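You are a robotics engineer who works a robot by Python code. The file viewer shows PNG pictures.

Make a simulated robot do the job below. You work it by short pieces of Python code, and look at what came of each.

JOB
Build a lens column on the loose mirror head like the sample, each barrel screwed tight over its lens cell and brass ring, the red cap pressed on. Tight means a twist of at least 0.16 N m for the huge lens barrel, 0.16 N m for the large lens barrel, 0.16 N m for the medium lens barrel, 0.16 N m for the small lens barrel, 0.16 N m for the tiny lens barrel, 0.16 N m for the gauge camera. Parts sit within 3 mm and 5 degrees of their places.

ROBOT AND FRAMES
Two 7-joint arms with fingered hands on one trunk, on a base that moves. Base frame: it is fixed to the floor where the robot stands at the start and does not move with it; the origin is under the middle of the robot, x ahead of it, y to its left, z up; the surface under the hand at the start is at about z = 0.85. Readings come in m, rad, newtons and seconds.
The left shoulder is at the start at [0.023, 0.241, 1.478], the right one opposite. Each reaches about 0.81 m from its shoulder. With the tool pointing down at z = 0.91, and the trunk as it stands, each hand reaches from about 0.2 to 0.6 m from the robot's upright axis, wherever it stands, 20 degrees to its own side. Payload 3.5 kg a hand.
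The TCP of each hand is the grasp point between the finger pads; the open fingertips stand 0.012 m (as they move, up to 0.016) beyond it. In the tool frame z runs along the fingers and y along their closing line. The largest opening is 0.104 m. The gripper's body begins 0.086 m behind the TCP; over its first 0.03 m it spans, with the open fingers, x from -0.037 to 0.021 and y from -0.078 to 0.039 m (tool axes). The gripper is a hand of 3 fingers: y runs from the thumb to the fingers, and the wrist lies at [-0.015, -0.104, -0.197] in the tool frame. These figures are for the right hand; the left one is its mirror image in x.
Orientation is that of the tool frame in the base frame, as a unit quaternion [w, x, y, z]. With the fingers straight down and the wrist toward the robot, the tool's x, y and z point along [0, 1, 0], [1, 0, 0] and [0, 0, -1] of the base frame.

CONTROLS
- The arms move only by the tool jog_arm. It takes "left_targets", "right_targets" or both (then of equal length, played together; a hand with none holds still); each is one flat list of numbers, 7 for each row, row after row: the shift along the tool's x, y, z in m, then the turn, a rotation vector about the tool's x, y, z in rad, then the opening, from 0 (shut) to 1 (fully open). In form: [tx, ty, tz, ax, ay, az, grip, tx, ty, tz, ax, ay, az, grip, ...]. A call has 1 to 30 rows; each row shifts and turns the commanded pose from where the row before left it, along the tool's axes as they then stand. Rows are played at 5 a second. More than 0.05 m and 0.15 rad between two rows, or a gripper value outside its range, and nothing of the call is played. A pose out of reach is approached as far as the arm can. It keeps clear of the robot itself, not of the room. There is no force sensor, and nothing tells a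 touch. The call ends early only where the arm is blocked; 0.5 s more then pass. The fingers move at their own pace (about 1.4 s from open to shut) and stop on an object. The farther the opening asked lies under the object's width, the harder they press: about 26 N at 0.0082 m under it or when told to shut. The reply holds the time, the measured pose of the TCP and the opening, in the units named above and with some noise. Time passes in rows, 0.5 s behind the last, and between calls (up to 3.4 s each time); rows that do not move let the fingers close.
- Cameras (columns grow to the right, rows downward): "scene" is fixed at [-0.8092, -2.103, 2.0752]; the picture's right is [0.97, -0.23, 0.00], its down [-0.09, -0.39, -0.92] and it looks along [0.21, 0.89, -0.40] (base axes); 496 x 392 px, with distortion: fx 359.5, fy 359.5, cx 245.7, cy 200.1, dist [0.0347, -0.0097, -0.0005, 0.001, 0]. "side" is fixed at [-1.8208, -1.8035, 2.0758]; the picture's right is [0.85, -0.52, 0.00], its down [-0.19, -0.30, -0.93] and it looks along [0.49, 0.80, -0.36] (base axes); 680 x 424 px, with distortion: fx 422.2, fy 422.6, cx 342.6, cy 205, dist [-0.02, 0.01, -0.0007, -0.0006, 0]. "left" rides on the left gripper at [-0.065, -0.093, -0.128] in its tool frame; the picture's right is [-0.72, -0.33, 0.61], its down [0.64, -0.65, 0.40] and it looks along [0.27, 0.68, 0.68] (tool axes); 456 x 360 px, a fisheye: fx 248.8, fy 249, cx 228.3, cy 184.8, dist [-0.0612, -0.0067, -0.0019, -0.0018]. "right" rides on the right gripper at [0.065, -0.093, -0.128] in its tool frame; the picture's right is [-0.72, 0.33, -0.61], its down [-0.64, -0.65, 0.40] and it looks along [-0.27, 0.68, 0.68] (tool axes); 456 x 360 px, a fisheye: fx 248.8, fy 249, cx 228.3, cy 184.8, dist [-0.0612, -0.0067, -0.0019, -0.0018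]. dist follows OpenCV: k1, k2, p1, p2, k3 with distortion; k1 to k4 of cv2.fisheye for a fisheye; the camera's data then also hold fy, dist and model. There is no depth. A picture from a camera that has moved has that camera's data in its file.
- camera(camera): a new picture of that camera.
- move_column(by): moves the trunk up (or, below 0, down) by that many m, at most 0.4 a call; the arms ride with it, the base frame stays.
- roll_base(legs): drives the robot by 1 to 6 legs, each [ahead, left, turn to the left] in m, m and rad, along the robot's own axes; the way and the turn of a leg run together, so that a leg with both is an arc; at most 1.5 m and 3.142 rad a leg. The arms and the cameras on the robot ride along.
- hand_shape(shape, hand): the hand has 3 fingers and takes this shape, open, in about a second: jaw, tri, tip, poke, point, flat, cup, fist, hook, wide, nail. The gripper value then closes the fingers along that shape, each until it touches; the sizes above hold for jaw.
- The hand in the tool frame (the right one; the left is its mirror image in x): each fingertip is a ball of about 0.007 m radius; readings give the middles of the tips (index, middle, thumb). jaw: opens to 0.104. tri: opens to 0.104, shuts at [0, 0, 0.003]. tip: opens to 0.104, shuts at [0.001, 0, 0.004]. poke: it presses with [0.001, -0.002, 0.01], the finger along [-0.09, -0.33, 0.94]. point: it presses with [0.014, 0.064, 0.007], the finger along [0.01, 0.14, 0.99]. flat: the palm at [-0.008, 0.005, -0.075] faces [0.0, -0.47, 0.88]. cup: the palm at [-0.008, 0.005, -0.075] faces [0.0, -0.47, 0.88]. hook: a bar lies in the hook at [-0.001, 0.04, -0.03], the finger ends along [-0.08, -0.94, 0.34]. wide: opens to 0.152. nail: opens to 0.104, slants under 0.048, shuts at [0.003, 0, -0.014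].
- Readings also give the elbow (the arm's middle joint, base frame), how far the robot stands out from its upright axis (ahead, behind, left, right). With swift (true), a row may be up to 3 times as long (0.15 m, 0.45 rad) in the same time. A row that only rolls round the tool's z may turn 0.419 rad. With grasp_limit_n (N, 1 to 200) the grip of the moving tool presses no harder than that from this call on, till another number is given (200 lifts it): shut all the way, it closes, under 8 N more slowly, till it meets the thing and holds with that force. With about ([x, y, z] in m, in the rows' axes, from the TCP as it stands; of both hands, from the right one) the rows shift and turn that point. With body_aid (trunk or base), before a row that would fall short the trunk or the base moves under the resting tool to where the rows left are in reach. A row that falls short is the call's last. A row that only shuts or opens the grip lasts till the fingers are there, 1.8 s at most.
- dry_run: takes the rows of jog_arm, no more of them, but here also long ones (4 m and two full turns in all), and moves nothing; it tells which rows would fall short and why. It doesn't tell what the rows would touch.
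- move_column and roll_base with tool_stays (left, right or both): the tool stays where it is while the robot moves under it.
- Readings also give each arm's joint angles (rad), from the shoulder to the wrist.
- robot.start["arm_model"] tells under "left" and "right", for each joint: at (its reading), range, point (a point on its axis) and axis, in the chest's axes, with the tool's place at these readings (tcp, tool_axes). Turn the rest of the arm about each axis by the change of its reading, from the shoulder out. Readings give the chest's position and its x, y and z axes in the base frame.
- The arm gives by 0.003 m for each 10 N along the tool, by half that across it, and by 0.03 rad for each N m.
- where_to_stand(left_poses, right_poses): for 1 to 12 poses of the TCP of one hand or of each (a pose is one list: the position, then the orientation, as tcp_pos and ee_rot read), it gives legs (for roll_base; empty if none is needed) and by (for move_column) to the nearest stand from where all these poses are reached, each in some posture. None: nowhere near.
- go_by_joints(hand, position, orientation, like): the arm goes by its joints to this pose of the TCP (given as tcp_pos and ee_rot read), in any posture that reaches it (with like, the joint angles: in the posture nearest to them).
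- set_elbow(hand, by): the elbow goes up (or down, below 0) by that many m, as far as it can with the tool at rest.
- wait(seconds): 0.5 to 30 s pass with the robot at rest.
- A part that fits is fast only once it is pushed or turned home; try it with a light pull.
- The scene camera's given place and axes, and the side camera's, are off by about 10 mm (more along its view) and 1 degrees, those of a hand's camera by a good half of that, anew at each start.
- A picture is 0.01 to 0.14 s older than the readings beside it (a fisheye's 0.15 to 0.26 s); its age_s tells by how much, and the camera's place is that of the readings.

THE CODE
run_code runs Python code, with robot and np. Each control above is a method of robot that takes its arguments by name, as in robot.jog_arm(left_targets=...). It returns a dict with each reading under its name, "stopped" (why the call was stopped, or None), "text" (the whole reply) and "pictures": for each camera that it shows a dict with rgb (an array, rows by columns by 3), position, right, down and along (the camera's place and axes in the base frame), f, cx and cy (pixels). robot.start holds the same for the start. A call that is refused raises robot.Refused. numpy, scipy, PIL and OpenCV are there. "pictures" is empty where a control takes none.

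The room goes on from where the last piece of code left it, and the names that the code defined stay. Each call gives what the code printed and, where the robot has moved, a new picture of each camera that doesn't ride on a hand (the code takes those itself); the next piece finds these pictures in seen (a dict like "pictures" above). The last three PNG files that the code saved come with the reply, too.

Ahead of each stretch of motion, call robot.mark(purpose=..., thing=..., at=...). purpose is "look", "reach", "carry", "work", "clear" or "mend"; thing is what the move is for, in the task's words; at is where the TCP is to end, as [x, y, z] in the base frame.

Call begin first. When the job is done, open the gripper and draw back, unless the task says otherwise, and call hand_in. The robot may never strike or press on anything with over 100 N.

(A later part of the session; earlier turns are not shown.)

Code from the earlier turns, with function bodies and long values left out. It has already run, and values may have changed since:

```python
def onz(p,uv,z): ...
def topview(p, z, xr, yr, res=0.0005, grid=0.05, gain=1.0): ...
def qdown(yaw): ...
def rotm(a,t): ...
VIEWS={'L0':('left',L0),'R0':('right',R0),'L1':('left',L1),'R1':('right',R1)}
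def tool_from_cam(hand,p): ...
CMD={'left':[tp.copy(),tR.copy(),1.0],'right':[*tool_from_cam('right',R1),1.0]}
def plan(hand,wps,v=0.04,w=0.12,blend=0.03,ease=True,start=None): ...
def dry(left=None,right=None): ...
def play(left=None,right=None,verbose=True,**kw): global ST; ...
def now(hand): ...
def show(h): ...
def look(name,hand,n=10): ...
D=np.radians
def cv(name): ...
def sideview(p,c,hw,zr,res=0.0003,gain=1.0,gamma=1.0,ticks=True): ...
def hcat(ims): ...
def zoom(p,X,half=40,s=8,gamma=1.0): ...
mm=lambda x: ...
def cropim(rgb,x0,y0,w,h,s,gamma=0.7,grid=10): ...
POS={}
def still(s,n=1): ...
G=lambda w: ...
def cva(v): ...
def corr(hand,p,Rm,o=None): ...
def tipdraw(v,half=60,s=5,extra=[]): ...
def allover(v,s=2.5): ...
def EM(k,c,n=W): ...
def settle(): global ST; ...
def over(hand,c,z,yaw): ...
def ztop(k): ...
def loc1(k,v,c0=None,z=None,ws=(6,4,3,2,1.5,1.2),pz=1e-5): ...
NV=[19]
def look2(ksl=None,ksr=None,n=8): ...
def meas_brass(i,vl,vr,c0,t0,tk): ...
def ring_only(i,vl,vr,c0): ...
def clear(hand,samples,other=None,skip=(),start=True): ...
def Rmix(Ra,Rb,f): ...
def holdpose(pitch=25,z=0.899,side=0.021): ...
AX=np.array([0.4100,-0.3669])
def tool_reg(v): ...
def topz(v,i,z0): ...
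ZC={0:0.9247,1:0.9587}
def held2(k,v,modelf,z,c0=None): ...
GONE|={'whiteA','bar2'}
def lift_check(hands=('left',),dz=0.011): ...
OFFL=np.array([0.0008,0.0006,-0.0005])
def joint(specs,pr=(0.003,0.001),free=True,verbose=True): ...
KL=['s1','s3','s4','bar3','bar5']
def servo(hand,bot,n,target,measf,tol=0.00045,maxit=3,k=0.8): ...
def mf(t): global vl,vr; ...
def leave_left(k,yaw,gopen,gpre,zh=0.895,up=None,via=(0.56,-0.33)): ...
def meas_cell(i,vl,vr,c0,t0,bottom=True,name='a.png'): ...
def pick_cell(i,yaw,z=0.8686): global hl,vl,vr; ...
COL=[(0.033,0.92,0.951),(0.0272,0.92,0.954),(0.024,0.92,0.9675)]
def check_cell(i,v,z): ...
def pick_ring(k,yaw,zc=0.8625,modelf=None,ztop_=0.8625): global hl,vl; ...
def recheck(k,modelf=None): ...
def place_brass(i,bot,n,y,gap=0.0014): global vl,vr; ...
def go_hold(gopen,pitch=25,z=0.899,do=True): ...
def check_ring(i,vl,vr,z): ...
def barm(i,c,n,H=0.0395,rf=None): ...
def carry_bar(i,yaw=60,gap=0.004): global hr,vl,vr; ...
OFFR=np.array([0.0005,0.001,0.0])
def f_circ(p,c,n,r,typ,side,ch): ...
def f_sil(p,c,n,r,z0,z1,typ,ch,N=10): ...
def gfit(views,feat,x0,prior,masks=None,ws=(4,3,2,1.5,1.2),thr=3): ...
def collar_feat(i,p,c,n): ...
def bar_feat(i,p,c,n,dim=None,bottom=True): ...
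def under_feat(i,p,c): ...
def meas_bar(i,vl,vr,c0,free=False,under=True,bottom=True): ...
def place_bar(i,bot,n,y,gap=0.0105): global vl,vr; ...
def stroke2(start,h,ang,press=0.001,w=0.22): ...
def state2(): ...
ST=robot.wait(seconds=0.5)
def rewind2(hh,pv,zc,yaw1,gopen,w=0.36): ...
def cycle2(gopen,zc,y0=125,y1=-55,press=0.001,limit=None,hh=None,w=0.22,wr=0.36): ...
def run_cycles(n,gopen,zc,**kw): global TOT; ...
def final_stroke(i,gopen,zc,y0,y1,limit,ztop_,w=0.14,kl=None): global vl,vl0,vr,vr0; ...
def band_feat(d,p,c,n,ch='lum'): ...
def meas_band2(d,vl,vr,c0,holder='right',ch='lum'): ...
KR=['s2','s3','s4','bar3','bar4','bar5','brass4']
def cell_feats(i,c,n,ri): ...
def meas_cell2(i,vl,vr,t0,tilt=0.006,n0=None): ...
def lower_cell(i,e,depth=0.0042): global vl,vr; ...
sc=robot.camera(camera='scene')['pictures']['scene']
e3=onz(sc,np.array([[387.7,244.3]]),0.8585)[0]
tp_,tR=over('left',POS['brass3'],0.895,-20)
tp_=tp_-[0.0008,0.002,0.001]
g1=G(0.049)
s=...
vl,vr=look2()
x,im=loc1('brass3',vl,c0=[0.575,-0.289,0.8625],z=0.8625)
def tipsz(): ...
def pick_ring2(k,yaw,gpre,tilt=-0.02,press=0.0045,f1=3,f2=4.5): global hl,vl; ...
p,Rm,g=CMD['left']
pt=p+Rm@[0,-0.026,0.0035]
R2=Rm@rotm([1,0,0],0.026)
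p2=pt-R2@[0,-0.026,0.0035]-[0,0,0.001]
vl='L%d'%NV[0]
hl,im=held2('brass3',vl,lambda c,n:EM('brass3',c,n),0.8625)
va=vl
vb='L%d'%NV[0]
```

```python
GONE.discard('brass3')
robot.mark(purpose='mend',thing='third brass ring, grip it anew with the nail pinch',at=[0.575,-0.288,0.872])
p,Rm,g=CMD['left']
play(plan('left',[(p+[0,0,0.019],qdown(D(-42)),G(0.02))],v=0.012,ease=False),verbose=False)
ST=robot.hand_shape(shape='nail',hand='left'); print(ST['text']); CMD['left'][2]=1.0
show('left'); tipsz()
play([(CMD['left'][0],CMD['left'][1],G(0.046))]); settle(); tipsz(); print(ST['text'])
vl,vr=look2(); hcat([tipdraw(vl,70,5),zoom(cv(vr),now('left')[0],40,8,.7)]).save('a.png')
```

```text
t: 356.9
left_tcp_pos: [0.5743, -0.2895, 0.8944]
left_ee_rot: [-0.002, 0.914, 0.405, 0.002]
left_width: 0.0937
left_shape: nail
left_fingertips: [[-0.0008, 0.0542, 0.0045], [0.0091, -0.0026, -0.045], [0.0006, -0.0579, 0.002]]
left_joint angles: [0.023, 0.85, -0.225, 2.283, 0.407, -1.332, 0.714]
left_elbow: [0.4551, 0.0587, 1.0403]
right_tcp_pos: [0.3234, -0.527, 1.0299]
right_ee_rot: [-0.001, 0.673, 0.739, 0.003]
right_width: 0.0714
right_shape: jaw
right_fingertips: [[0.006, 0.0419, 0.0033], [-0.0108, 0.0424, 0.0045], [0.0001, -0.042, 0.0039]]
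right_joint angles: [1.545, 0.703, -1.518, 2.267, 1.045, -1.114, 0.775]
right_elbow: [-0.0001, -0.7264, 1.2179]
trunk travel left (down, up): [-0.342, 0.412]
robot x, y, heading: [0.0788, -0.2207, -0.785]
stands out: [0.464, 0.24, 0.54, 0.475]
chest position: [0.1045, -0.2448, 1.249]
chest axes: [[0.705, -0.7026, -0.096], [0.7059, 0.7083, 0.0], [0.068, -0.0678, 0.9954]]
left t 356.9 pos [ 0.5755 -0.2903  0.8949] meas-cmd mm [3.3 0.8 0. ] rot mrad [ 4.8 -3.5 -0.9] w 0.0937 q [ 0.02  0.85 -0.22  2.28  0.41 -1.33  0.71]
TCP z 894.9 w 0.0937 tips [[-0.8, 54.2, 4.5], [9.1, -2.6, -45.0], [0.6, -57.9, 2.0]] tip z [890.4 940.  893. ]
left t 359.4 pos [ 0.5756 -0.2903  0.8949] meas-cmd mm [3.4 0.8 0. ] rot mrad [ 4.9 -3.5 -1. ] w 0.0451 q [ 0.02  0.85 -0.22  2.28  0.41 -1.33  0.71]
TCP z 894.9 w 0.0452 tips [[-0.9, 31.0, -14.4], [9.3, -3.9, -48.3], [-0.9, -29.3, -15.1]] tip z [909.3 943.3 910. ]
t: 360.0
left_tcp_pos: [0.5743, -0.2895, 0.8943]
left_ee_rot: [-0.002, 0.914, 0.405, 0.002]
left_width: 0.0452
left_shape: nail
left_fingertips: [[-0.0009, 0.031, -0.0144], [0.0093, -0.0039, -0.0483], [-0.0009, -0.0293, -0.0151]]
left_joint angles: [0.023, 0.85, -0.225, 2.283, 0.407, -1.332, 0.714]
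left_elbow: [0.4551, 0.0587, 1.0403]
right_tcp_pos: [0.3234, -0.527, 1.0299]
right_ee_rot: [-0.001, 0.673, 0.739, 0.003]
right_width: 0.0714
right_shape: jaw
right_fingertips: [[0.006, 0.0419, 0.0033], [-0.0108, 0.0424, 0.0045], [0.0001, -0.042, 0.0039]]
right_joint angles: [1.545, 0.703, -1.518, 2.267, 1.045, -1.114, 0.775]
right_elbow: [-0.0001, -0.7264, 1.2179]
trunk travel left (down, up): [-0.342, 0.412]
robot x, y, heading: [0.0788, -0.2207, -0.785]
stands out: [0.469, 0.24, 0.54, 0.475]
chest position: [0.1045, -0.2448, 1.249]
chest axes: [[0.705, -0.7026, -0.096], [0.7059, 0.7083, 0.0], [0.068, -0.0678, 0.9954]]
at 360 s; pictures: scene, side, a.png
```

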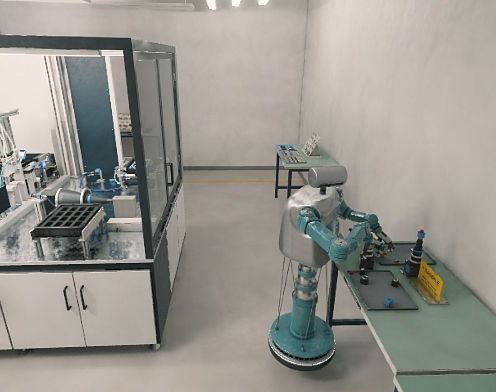

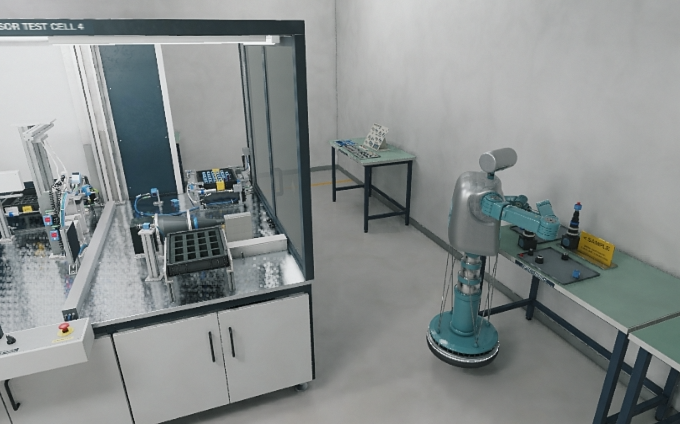

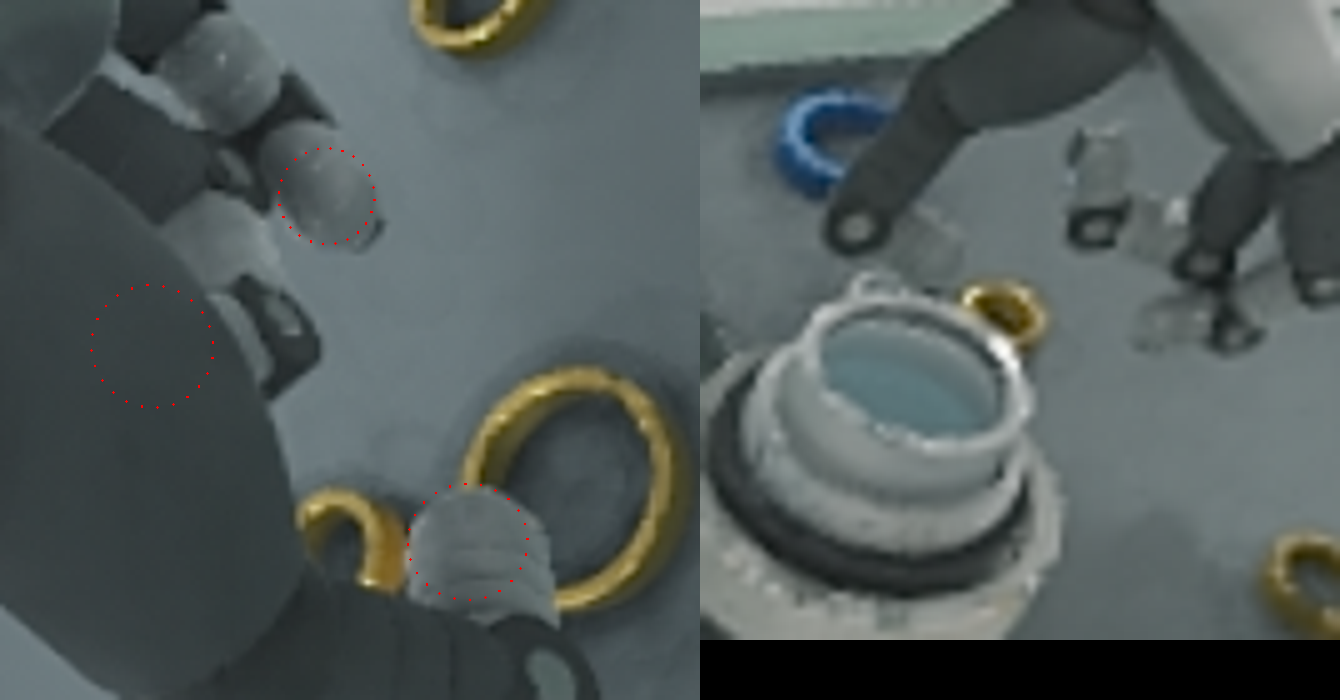

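```python
x,im=loc1('brass3',vl,c0=[0.575,-0.286,0.8625],z=0.8625); POS['brass3']=x.copy()
HN=np.array([-0.001,0.0008,-0.0147])
def nail_pose(k,yaw,zb,tilt=0.0):
    Rm=qdown(D(yaw))@rotm([1,0,0],tilt); return np.r_[POS[k][:2],zb]-Rm@HN,Rm
pc,Rc=corr('left',*nail_pose('brass3',-55,0.8665,-0.01)); g=CMD['left'][2]
s=plan('left',[(pc+[0,0,0.012],Rc,g),(pc,Rc,g)],v=0.012,blend=0.006); dry(s)
play(still(s,1)); settle(); tipsz()
vl,vr=look2(); x,im=loc1('brass3',vl,z=0.8625); tp_,Rt=tool_from_cam('left',VIEWS[vl][1]); print('ring in tool',mm(Rt.T@(x-tp_)))
hcat([im,tipdraw(vl,70,6)]).save('a.png')
```

```text
brass3 L95 [ 575.77 -282.78  862.5 ] (105, 0.37)
dry every row is in reach
left t 361.6 pos [ 0.5753 -0.2815  0.8519] meas-cmd mm [2.5 1.  0.1] rot mrad [ 2.3 -4.6  0. ] w 0.0452 q [-0.08  0.93 -0.23  2.16  0.52 -1.    0.5 ]
TCP z 851.7 w 0.0452 tips [[-0.9, 31.0, -14.4], [9.3, -3.9, -48.3], [-0.9, -29.3, -15.1]] tip z [866.6 900.  866.5]
brass3 L96 [ 574.02 -283.17  862.5 ] (89, 0.31)
ring in tool [ -2.1    0.89 -10.73]
at 362 s; pictures: scene, side, a.png
```

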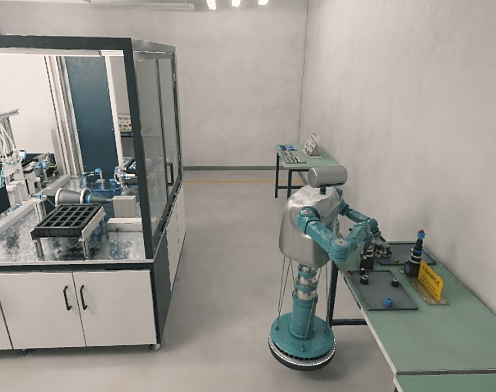

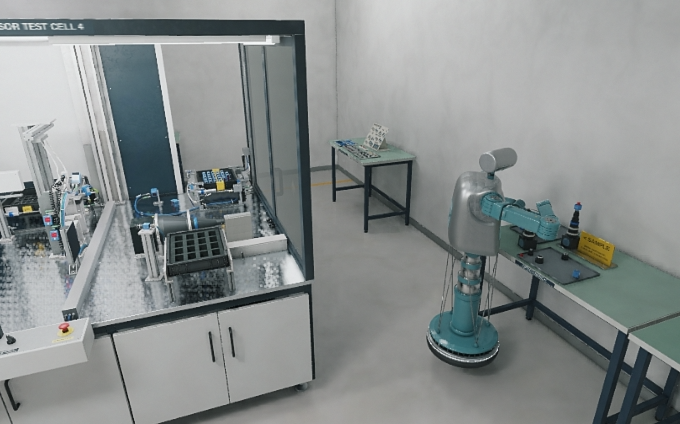

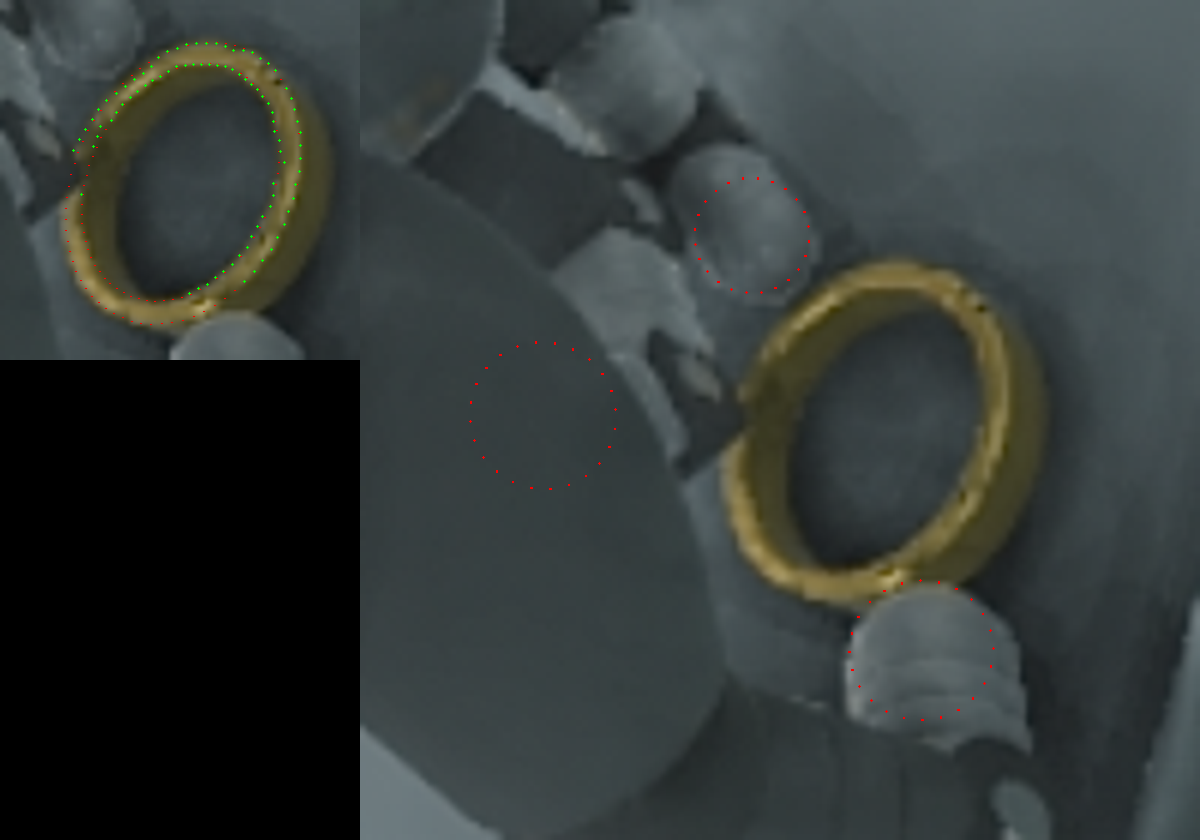

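```python
p,Rm,g=CMD['left']; a=p+Rm@[-0.0012,0,0]
play([(a-[0,0,0.002],Rm,g),(a-[0,0,0.004],Rm,g),(a-[0,0,0.006],Rm,g),(a-[0,0,0.006],Rm,g)]); tipsz()
```

```text
left t 363.1 pos [ 0.5742 -0.2821  0.8477] meas-cmd mm [2.4 1.  1.9] rot mrad [ 4.3 -5.6 -0.3] w 0.0449 q [-0.08  0.92 -0.24  2.15  0.51 -1.    0.5 ]
TCP z 847.7 w 0.0449 tips [[-0.9, 31.0, -14.4], [9.3, -3.9, -48.3], [-0.9, -29.3, -15.1]] tip z [862.4 896.  862.4]
at 363 s; pictures: scene, side
```

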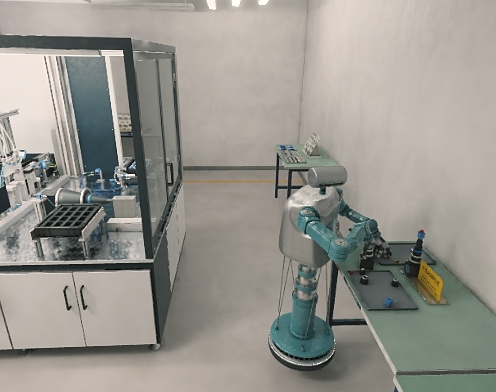

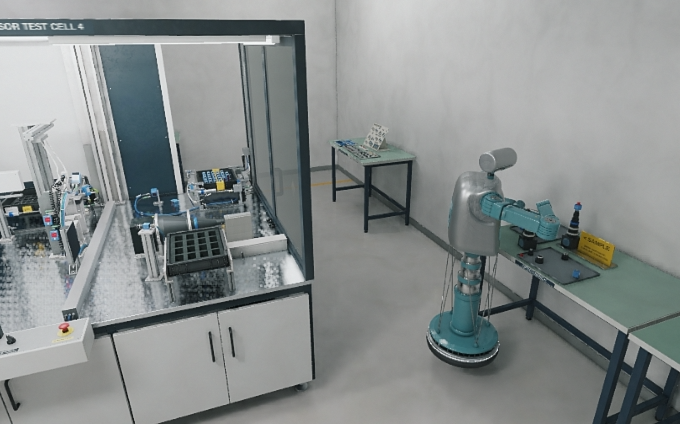

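```python
va=vl
play([(CMD['left'][0],CMD['left'][1],0.0)],grasp_limit_n=5); tipsz()
vl,vr=look2(); x,im=loc1('brass3',vl,z=0.8625); tp_,Rt=tool_from_cam('left',VIEWS[vl][1]); print('ring in tool',mm(Rt.T@(x-tp_)))
hcat([im,tipdraw(vl,70,6)]).save('a.png')
```

```text
left t 363.9 pos [ 0.575  -0.2841  0.8454] meas-cmd mm [ 3.2 -1.  -0.3] rot mrad [ 1.7 -6.  -0.6] w 0.0381 q [-0.08  0.92 -0.24  2.14  0.5  -1.    0.5 ]
TCP z 845.4 w 0.0381 tips [[-1.1, 24.0, -13.9], [9.3, -3.9, -48.3], [-1.4, -26.8, -15.3]] tip z [859.7 893.7 860.4]
brass3 L97 [ 572.3  -282.69  862.5 ] (76, 0.32)
ring in tool [ -1.35  -2.45 -17.1 ]
at 364 s; pictures: scene, side, a.png
```

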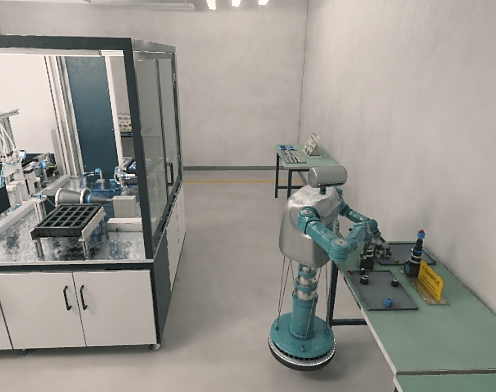

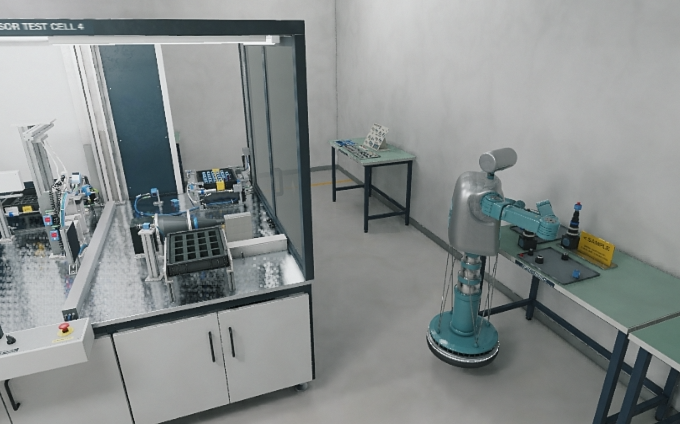

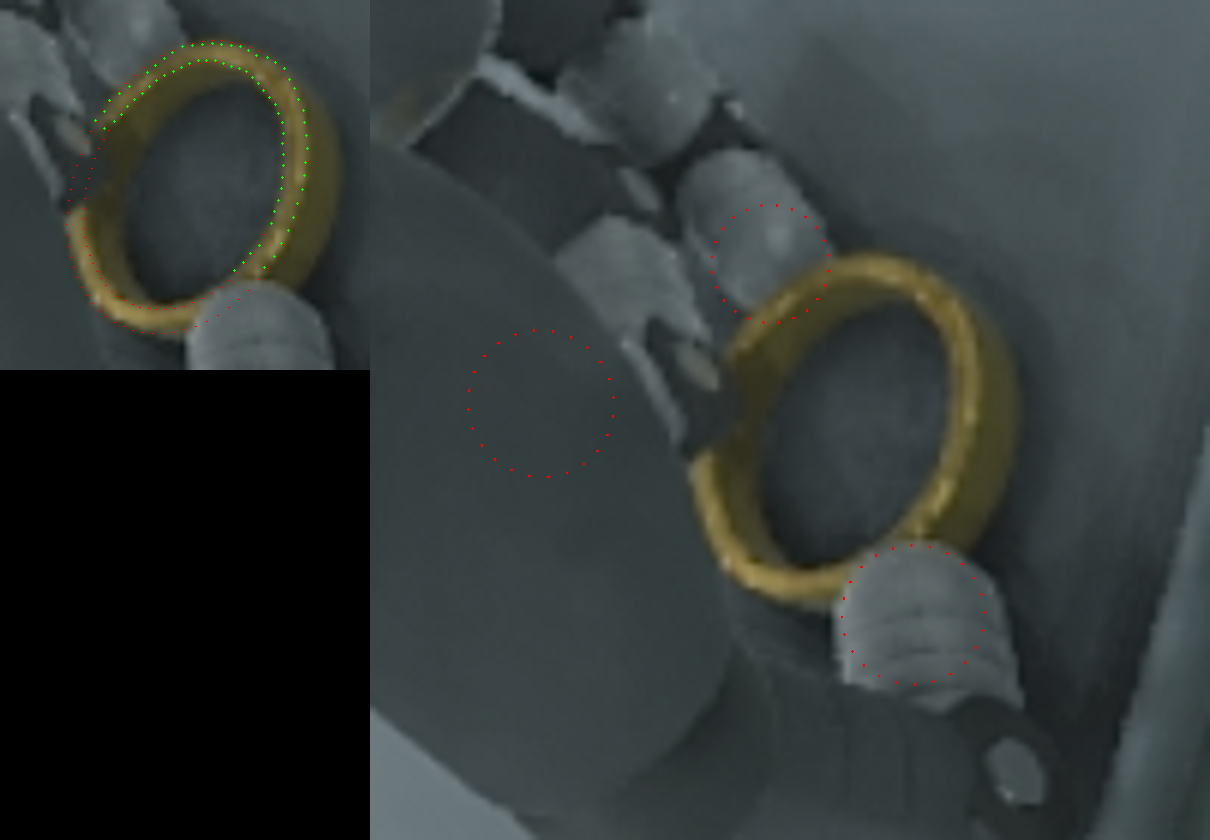

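```python
hl=Rt.T@(x-tp_); va=vl; GONE.add('brass3')
robot.mark(purpose='carry',thing='third brass ring, around the third lens cell',at=[float(AX[0]),float(AX[1]),0.985])
play(plan('left',[(CMD['left'][0]+[0,0,0.014],None,None)],v=0.007,ease=False),verbose=False); settle(); tipsz()
hh,im2=recheck('brass3'); vb='L%d'%NV[0]
hcat([cropim(VIEWS[v][1]['rgb'],185,175,95,95,8,0.7,10) for v in (va,vb)]).save('a.png')
```

```text
TCP z 857.8 w 0.0345 tips [[-1.1, 24.0, -13.9], [8.8, -3.2, -57.0], [-0.9, -24.8, -14.2]] tip z [872.  914.8 871.7]
brass3 [ 570.59 -280.2   874.59] (70, 0.46) in tool [ -1.34  -2.2  -16.8 ] level in tool [-2.28 11.33]
shift in tool [0.01 0.25 0.3 ]
at 365 s; pictures: scene, side, a.png
```

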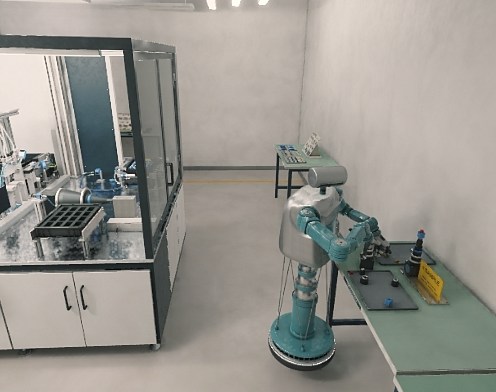

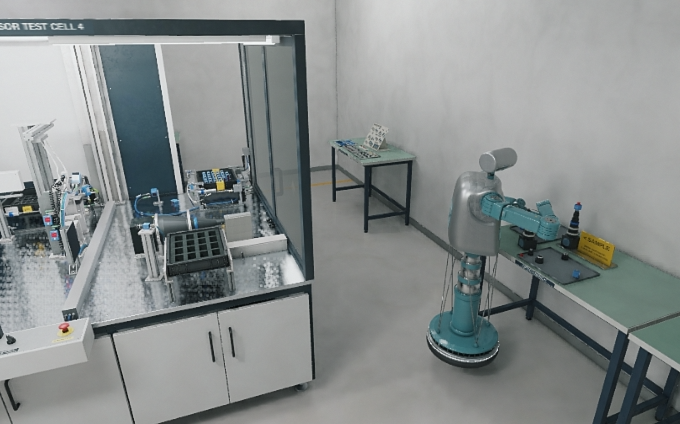

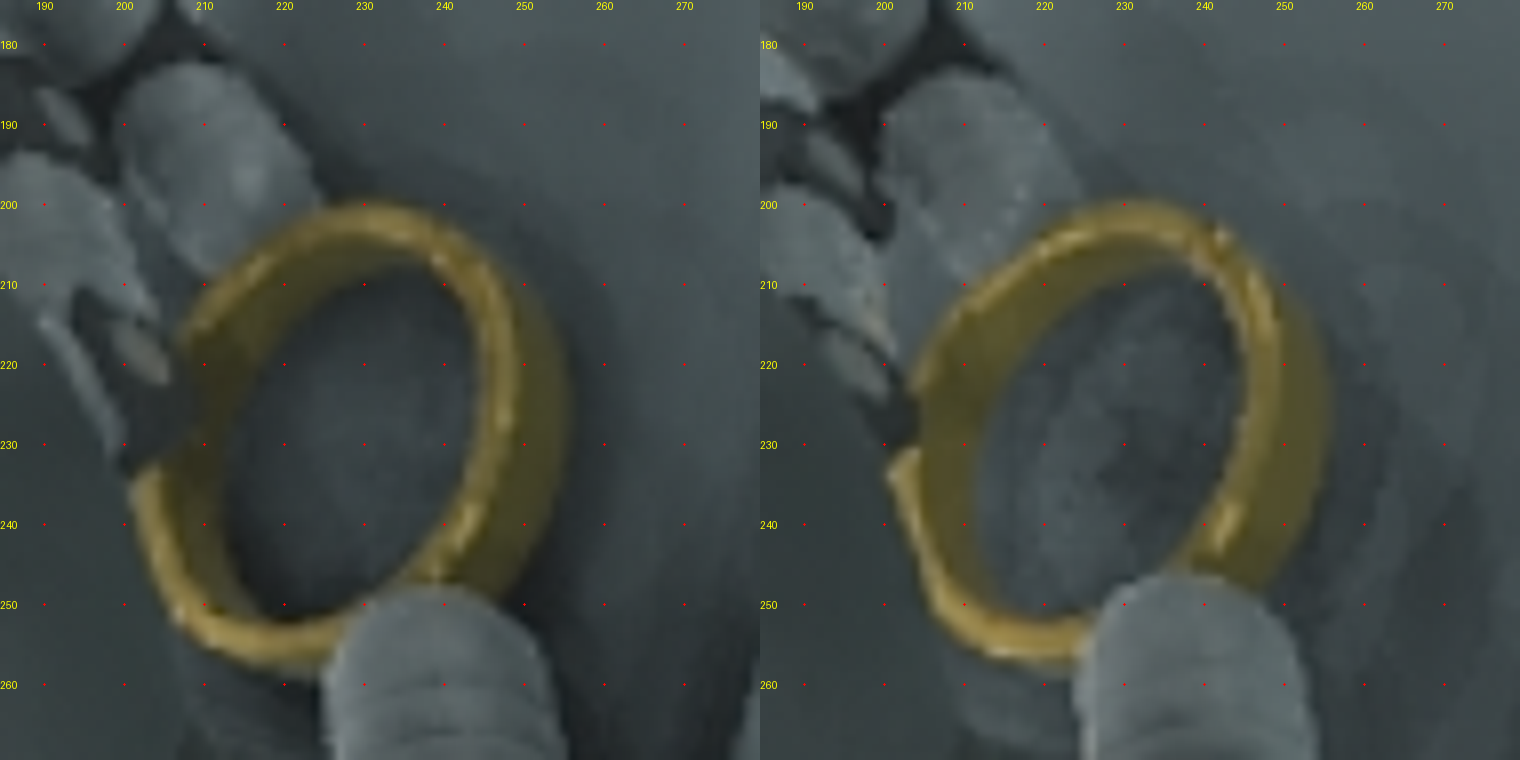

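```python
hl=hh
p=CMD['left'][0]; Rw=qdown(D(-115))@rotm([1,0,0],-0.01); tc=np.r_[AX,ZC[2]+0.0087+0.004+0.008]-Rw@hl-OFFL; zs=tc[2]+0.018
s=plan('left',[(p+[0,0,0.04],None,None),(np.array([0.50,-0.325,zs]),qdown(D(-92))@rotm([1,0,0],-0.01),None),(np.r_[tc[:2],zs],Rw,None),(tc+[0,0,0.004],Rw,None)],v=0.035,blend=0.018); s=s+[(tc,Rw,0.0)]
clear('left',[(a+[0,0,0.015],b,c) for a,b,c in s],[CMD['right']],start=False); dry(s)
play(still(s,1),verbose=False); settle(); show('left'); tipsz()
vl,vr=look2(); joint([(vl,KL),(vr,KR)])
tp_,Rt=tool_reg(vl); print('by tool',mm(tp_+Rt@hl))
bot,n,y=meas_brass(3,vl,vr,tp_+Rt@hl,np.r_[AX,ZC[2]+0.0087],'bar2')
hcat([sideview(cva(v),AX,0.04,(0.97,1.04),0.00015,gamma=.6) for v in (vl,vr)]).save('b.png')
```

```text
left rows 13 wrist 0.260..0.301 column 0@12 cell5 21@0 tray 27@0 brass5 32@0 brass4 60@0
dry every row is in reach
left t 368.7 pos [ 0.4078 -0.3709  0.9973] meas-cmd mm [1.3 0.3 0.1] rot mrad [ 3.8 -4.6  0.6] w 0.034 q [ 0.64  0.8  -0.61  2.38  1.2  -1.43 -0.07]
TCP z 997.3 w 0.034 tips [[-1.1, 24.0, -13.9], [8.8, -3.2, -57.0], [-2.0, -25.2, -15.2]] tip z [1011.3 1054.3 1012.4]
head [ 407.08 -368.05] -24.75 adj [[1.9, -0.2, 1.2, 0.4, -1.0, -1.8], [2.1, 0.9, 3.0, 0.4, -0.6, -0.7]] outliers []
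by tool [ 408.05 -369.04 1012.09]
ring top [ 407.97 -370.99 1010.76] tilt [-22.62 -10.99] (166, 0.25) cell [ 407.18 -367.96 1001.3 ] (77, 0.2) bottom-target [ 0.97 -2.94  1.46]
at 369 s; pictures: scene, side, a.png, b.png
```

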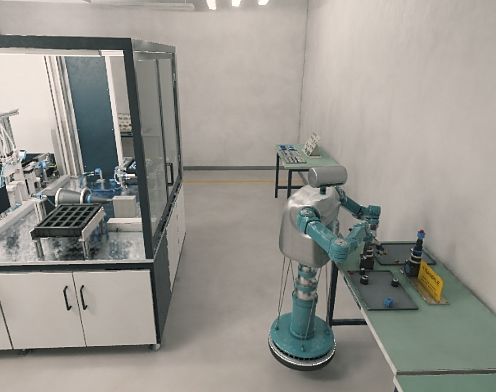

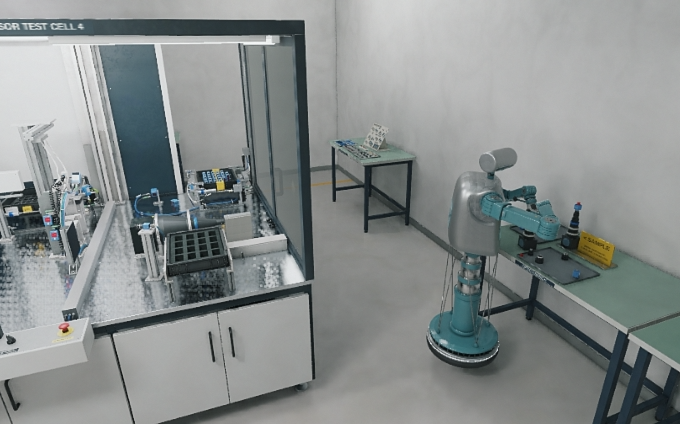

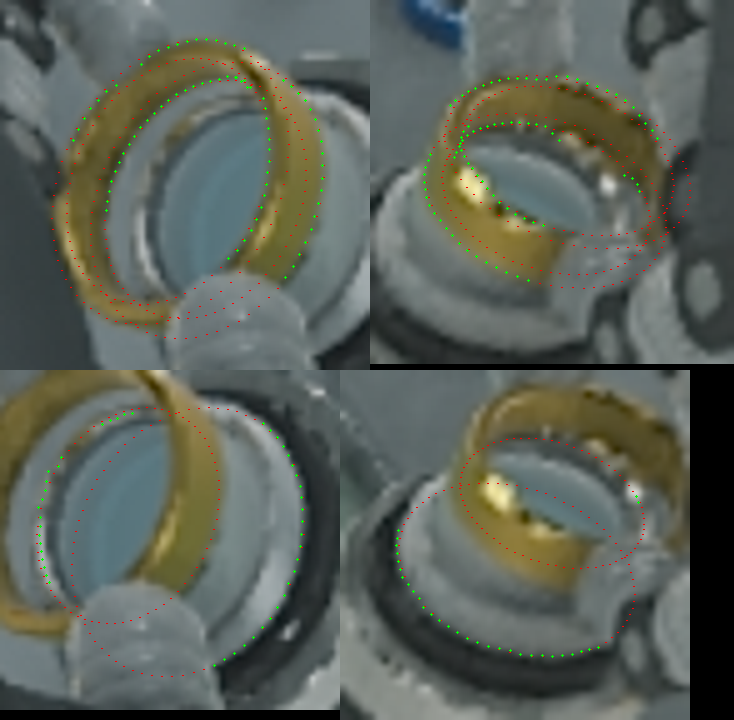

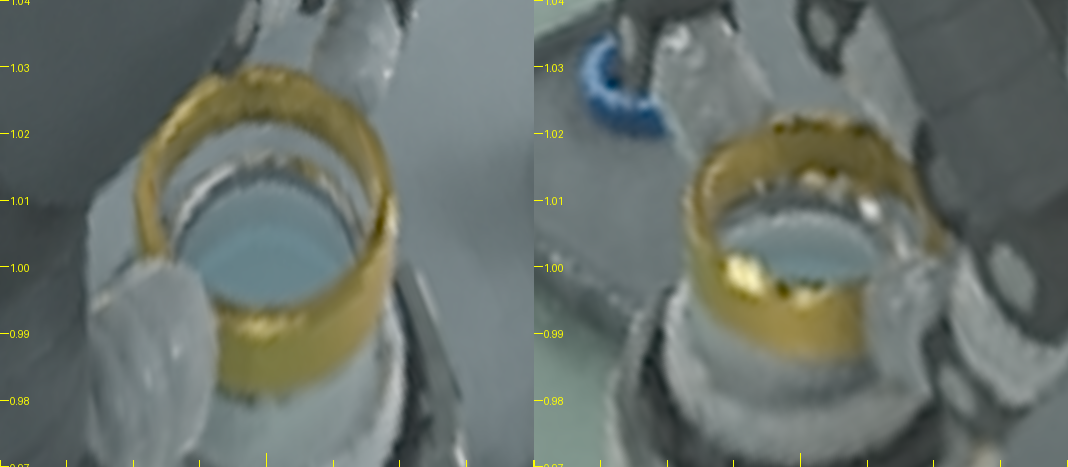

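```python
xx=place_brass(3,bot,n,y,gap=0.0016); tipsz()
hcat([sideview(cva(v),AX,0.04,(0.96,1.03),0.00015,gamma=.6) for v in (vl,vr)]).save('b.png')
```

```text
ring top [ 406.78 -367.4  1010.11] tilt [ 4.69 22.  ] (173, 0.32) cell [ 407.25 -367.86 1001.29] (72, 0.2) bottom-target [-0.5   0.28  0.83]
ring top [ 406.55 -367.34 1011.32] tilt [-16.36   8.18] (160, 0.21) cell [ 407.33 -367.71 1001.03] (72, 0.25) bottom-target [-0.65  0.3   2.29]
ring top [ 407.82 -367.83 1010.7 ] tilt [-2.46  1.4 ] (162, 0.23) cell [ 407.22 -368.02 1001.27] (70, 0.21) bottom-target [0.62 0.17 1.43]
not aligned
TCP z 995.2 w 0.0337 tips [[-1.1, 24.0, -13.9], [8.8, -3.2, -57.0], [-2.0, -25.2, -15.2]] tip z [1009.3 1051.9 1010.3]
at 372 s; pictures: scene, side, a.png, b.png
```

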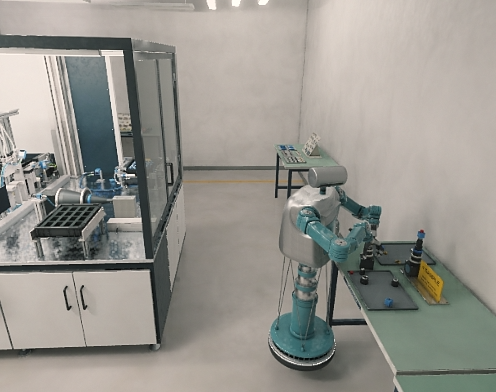

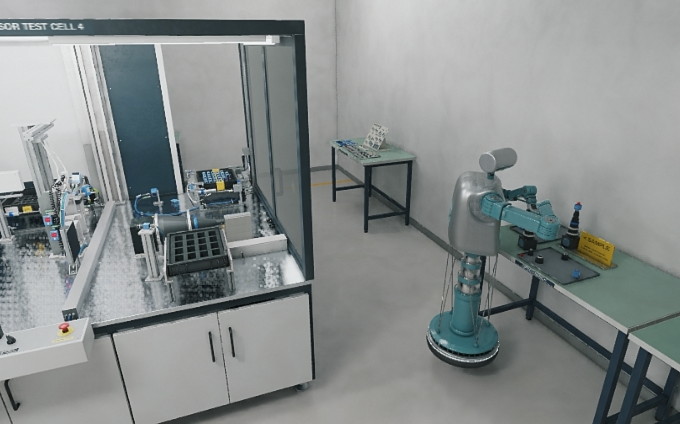

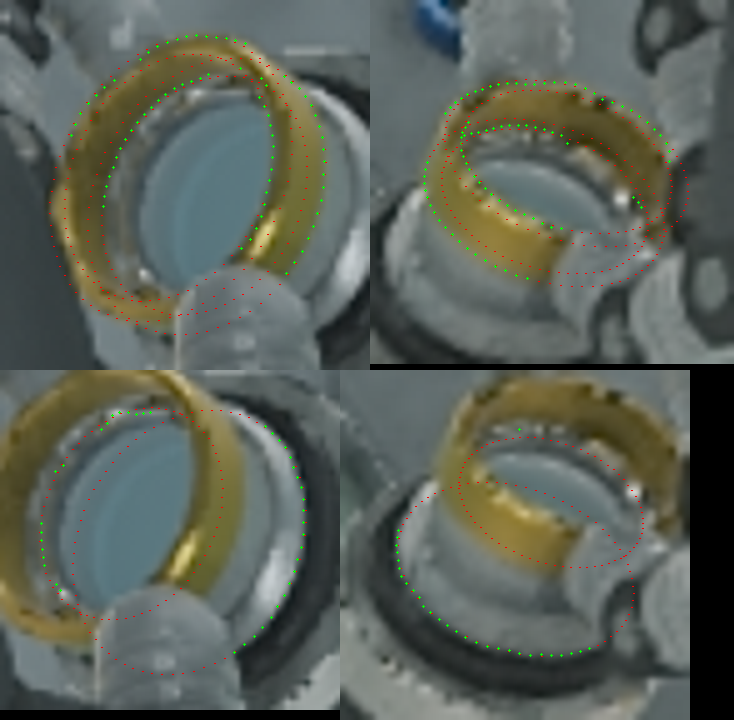

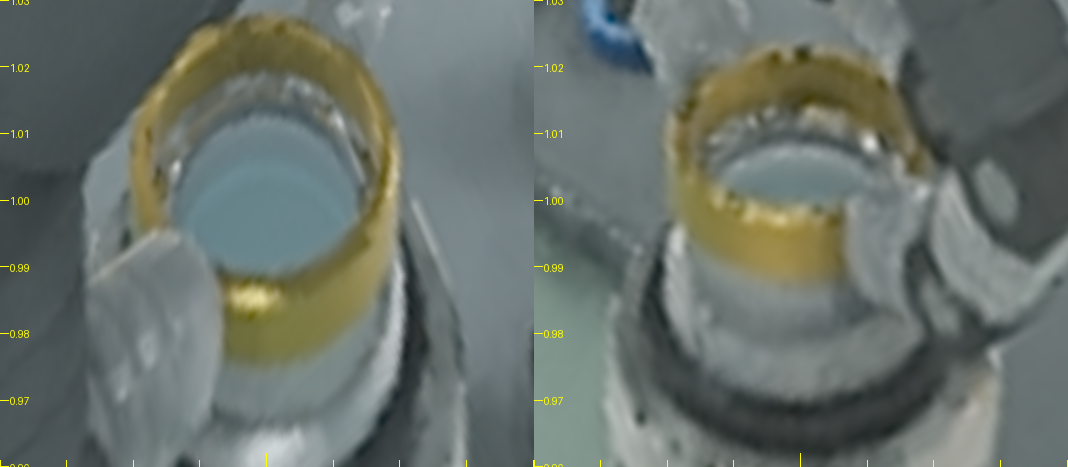

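```python
p,Rm,g=CMD['left']; a=p+[-0.0004,-0.0001,-0.0008]; b=np.r_[a[:2],p[2]-0.00143-0.0083]
play(still([(a,Rm,g)]+plan('left',[(b,None,None)],v=0.0025,ease=False,start=(a,Rm,g)),1),verbose=False); settle(); show('left'); tipsz()
vl,vr=look2(); joint([(vl,KL),(vr,KR)],verbose=False); xx=ring_only(3,vl,vr,np.r_[AX,ZC[2]+0.0085]); print('above seat',mm(xx[2]-ZC[2]-0.008),mm(xx[:2]-AX))
hcat([sideview(cva(v),AX,0.04,(0.96,1.03),0.00015,gamma=.6) for v in (vl,vr)]).save('b.png')
```

```text
left t 373.8 pos [ 0.407  -0.3692  0.9869] meas-cmd mm [ 0.8 -0.4 -0.8] rot mrad [ 1.9 -0.8  0.7] w 0.0343 q [ 0.61  0.81 -0.61  2.37  1.22 -1.4  -0.09]
TCP z 986.9 w 0.0343 tips [[-1.1, 24.0, -13.9], [8.8, -3.2, -57.0], [-0.9, -26.6, -15.0]] tip z [1001.  1043.6 1001.8]
ring top [ 407.83 -367.88 1002.06] tilt [-23.26  -5.01] (121, 0.18)
above seat 1.26 [0.66 0.24]
at 374 s; pictures: scene, side, a.png, b.png
```

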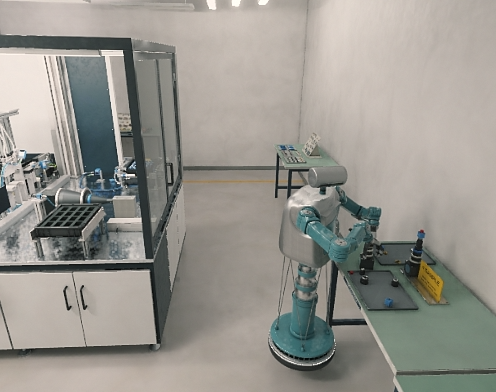

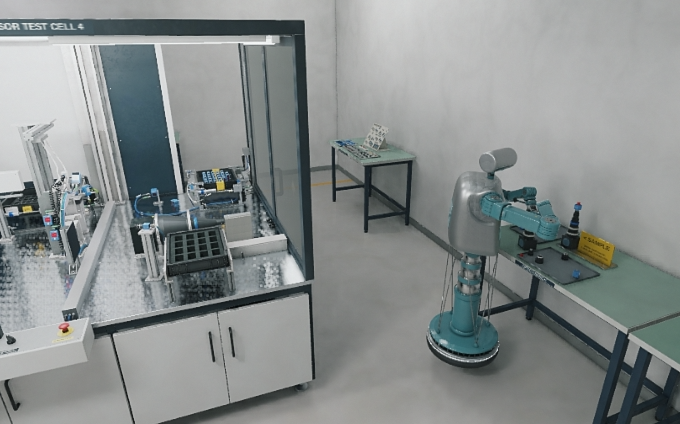

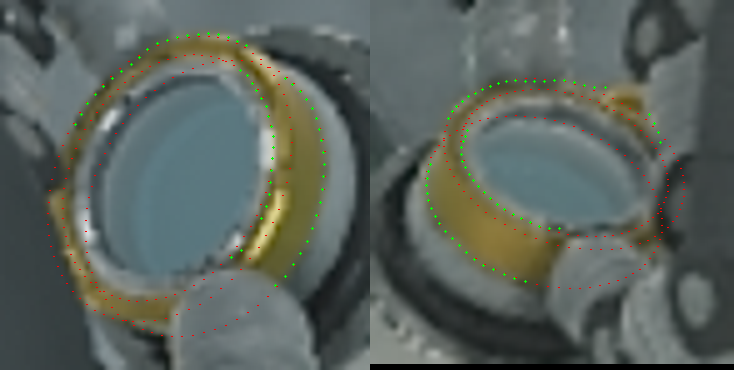

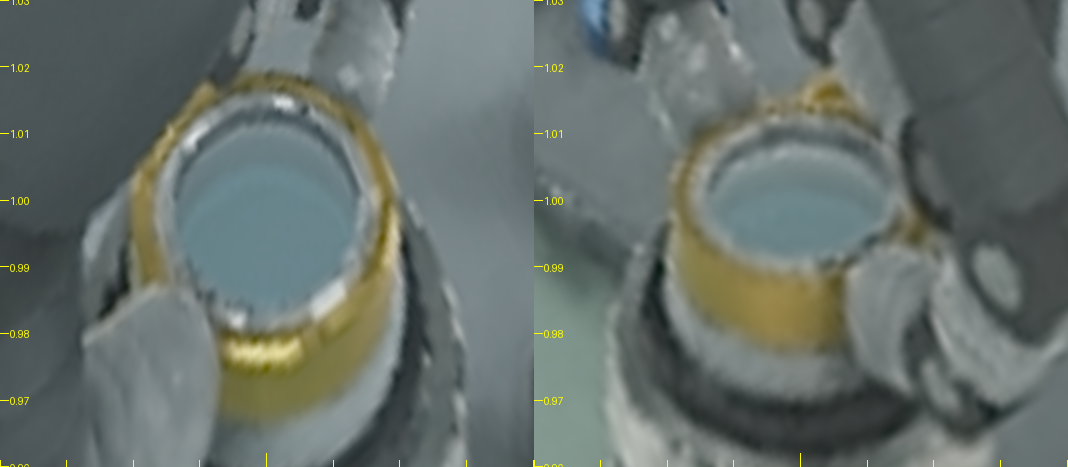

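```python
COL[-1]=(0.0198,0.92,ZC[2]+0.009)
p,Rm,g=CMD['left']; a=p-[0,0,0.0009]; g1=G(0.046)
play([(a,Rm,0.0),(a,Rm,0.0)],verbose=False)
robot.mark(purpose='clear',thing='third brass ring',at=[0.43,-0.345,1.03])
s=[(a,Rm,g1)]+plan('left',[(a+[0,0,0.03],None,g1),(np.array([0.432,-0.345,1.03]),None,g1)],start=(a,Rm,g1),v=0.02,blend=0.012)
play(s,verbose=False); ST=robot.hand_shape(shape='jaw',hand='left'); CMD['left'][2]=1.0; tipsz()
vl,vr=look2(); joint([(vl,['s3','s4','bar3','bar5']),(vr,KR)]); xx=check_ring(3,vl,vr,ZC[2]+0.008)
def go_hold2(pitch=25,z=0.899,ph_Rh=None):
    p,Rm,g=CMD['left']; ph,Rh=ph_Rh or holdpose(pitch,z); ph=ph-[0.001,0.0025,-0.0005]; pre=ph-0.05*Rh[:,2]
    s=plan('left',[(np.array([AX[0]+0.065,AX[1]+0.065,p[2]*0.7+0.3*pre[2]]),Rmix(Rm,Rh,0.35),1.0),(pre+[0.008,0,0.004],Rmix(Rm,Rh,0.97),1.0),(ph-0.025*Rh[:,2],Rh,1.0),(ph,Rh,1.0)],w=0.13)
    return s
sl=go_hold2()
tp_,tR=over('right',POS['bar3'],0.912,0); tp_=tp_-OFFR
sr=plan('right',[(tp_+[0,0,0.03],tR,G(0.064)),(tp_,tR,G(0.064))],v=0.02)
clear('left',sl,sr); clear('right',sr,sl); dry(sl,sr)
```

```text
TCP z 1029.4 w 0.0953 tips [[-6.1, 55.5, 3.6], [11.1, 53.1, 4.5], [-0.8, -58.2, 2.3]] tip z [1026.2 1024.9 1026.9]
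head [ 407.32 -367.99] -24.69 adj [[1.5, 0.4, 0.7, -0.6, 0.4, -0.1], [2.8, 1.5, 2.7, 0.6, -0.7, -0.5]] outliers []
ring [ 407.77 -368.16 1002.45  -14.99  -10.88] (139, 0.17) expected 1000.8 -AX [ 0.46 -0.17]
left rows 17 wrist 0.268..0.303 cube 9@16 column 13@3 tray 26@17 chest 55@17
right rows 7 wrist 0.294..0.308 bar3 12@7 tray 46@7 bar5 56@7
dry every row is in reach
dry every row is in reach
at 385 s; pictures: scene, side, a.png
```

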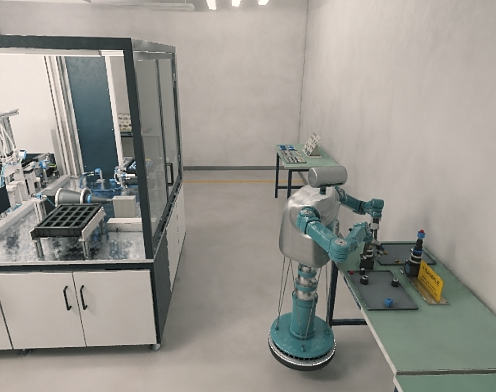

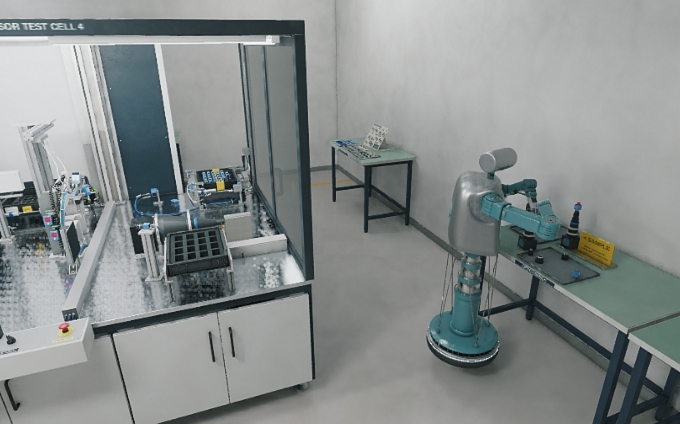

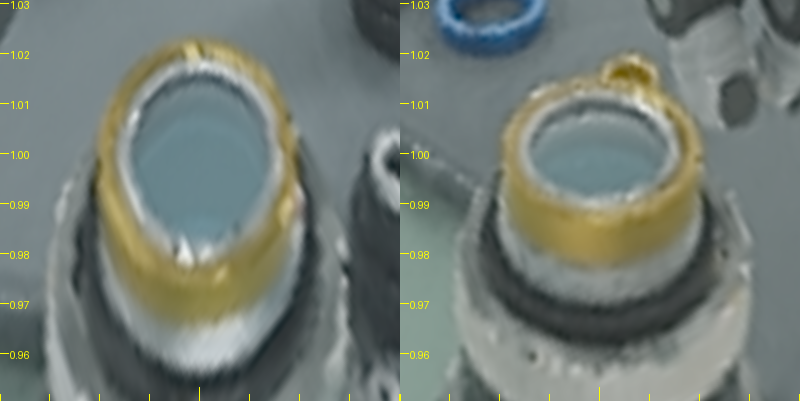

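```python
robot.mark(purpose='reach',thing='medium lens barrel; the left hand to the mirror head',at=[float(v) for v in tp_])
play(still(sl,1),sr,verbose=False); settle(); show('left'); show('right')
vl,vr=look2(); KLH=['s1','s3','s4','bar5','brass5','cell5']; joint([(vl,KLH)])
x,im=loc1('bar3',vr,z=0.8931)
hcat([im,sideview(cva(vl),AX,0.04,(0.96,1.02),0.00012,gamma=.6)]).save('a.png'); hcat([allover(vl,2),allover(vr,2)]).save('b.png')
tpl,Rl=tool_reg(vl); print('head in left tool',mm(Rl.T@(np.r_[AX,0.899]-tpl)))
```

```text
left t 390.2 pos [ 0.4183 -0.3503  0.8979] meas-cmd mm [ 2.3  1.6 -1.6] rot mrad [ 7.6 -2.6 -0.5] w 0.0962 q [-0.58  0.27  0.02  2.24  1.02 -0.49  0.42]
right t 390.2 pos [ 0.3017 -0.531   0.9144] meas-cmd mm [0.3 0.5 2.4] rot mrad [ 7.4 -4.6  4.5] w 0.0659 q [ 1.27  0.74 -1.67  2.23  0.62 -1.02  0.91]
head [ 407.34 -368.5 ] -24.67 adj [[1.9, 2.8, 1.7, 0.0, -1.0, -0.9]] outliers ['L105:s1 0.7']
bar3 R105 [ 300.25 -532.46  893.1 ] (136, 0.27)
head in left tool [-10.94  -2.61  17.5 ]
at 396 s; pictures: scene, side, a.png, b.png
```

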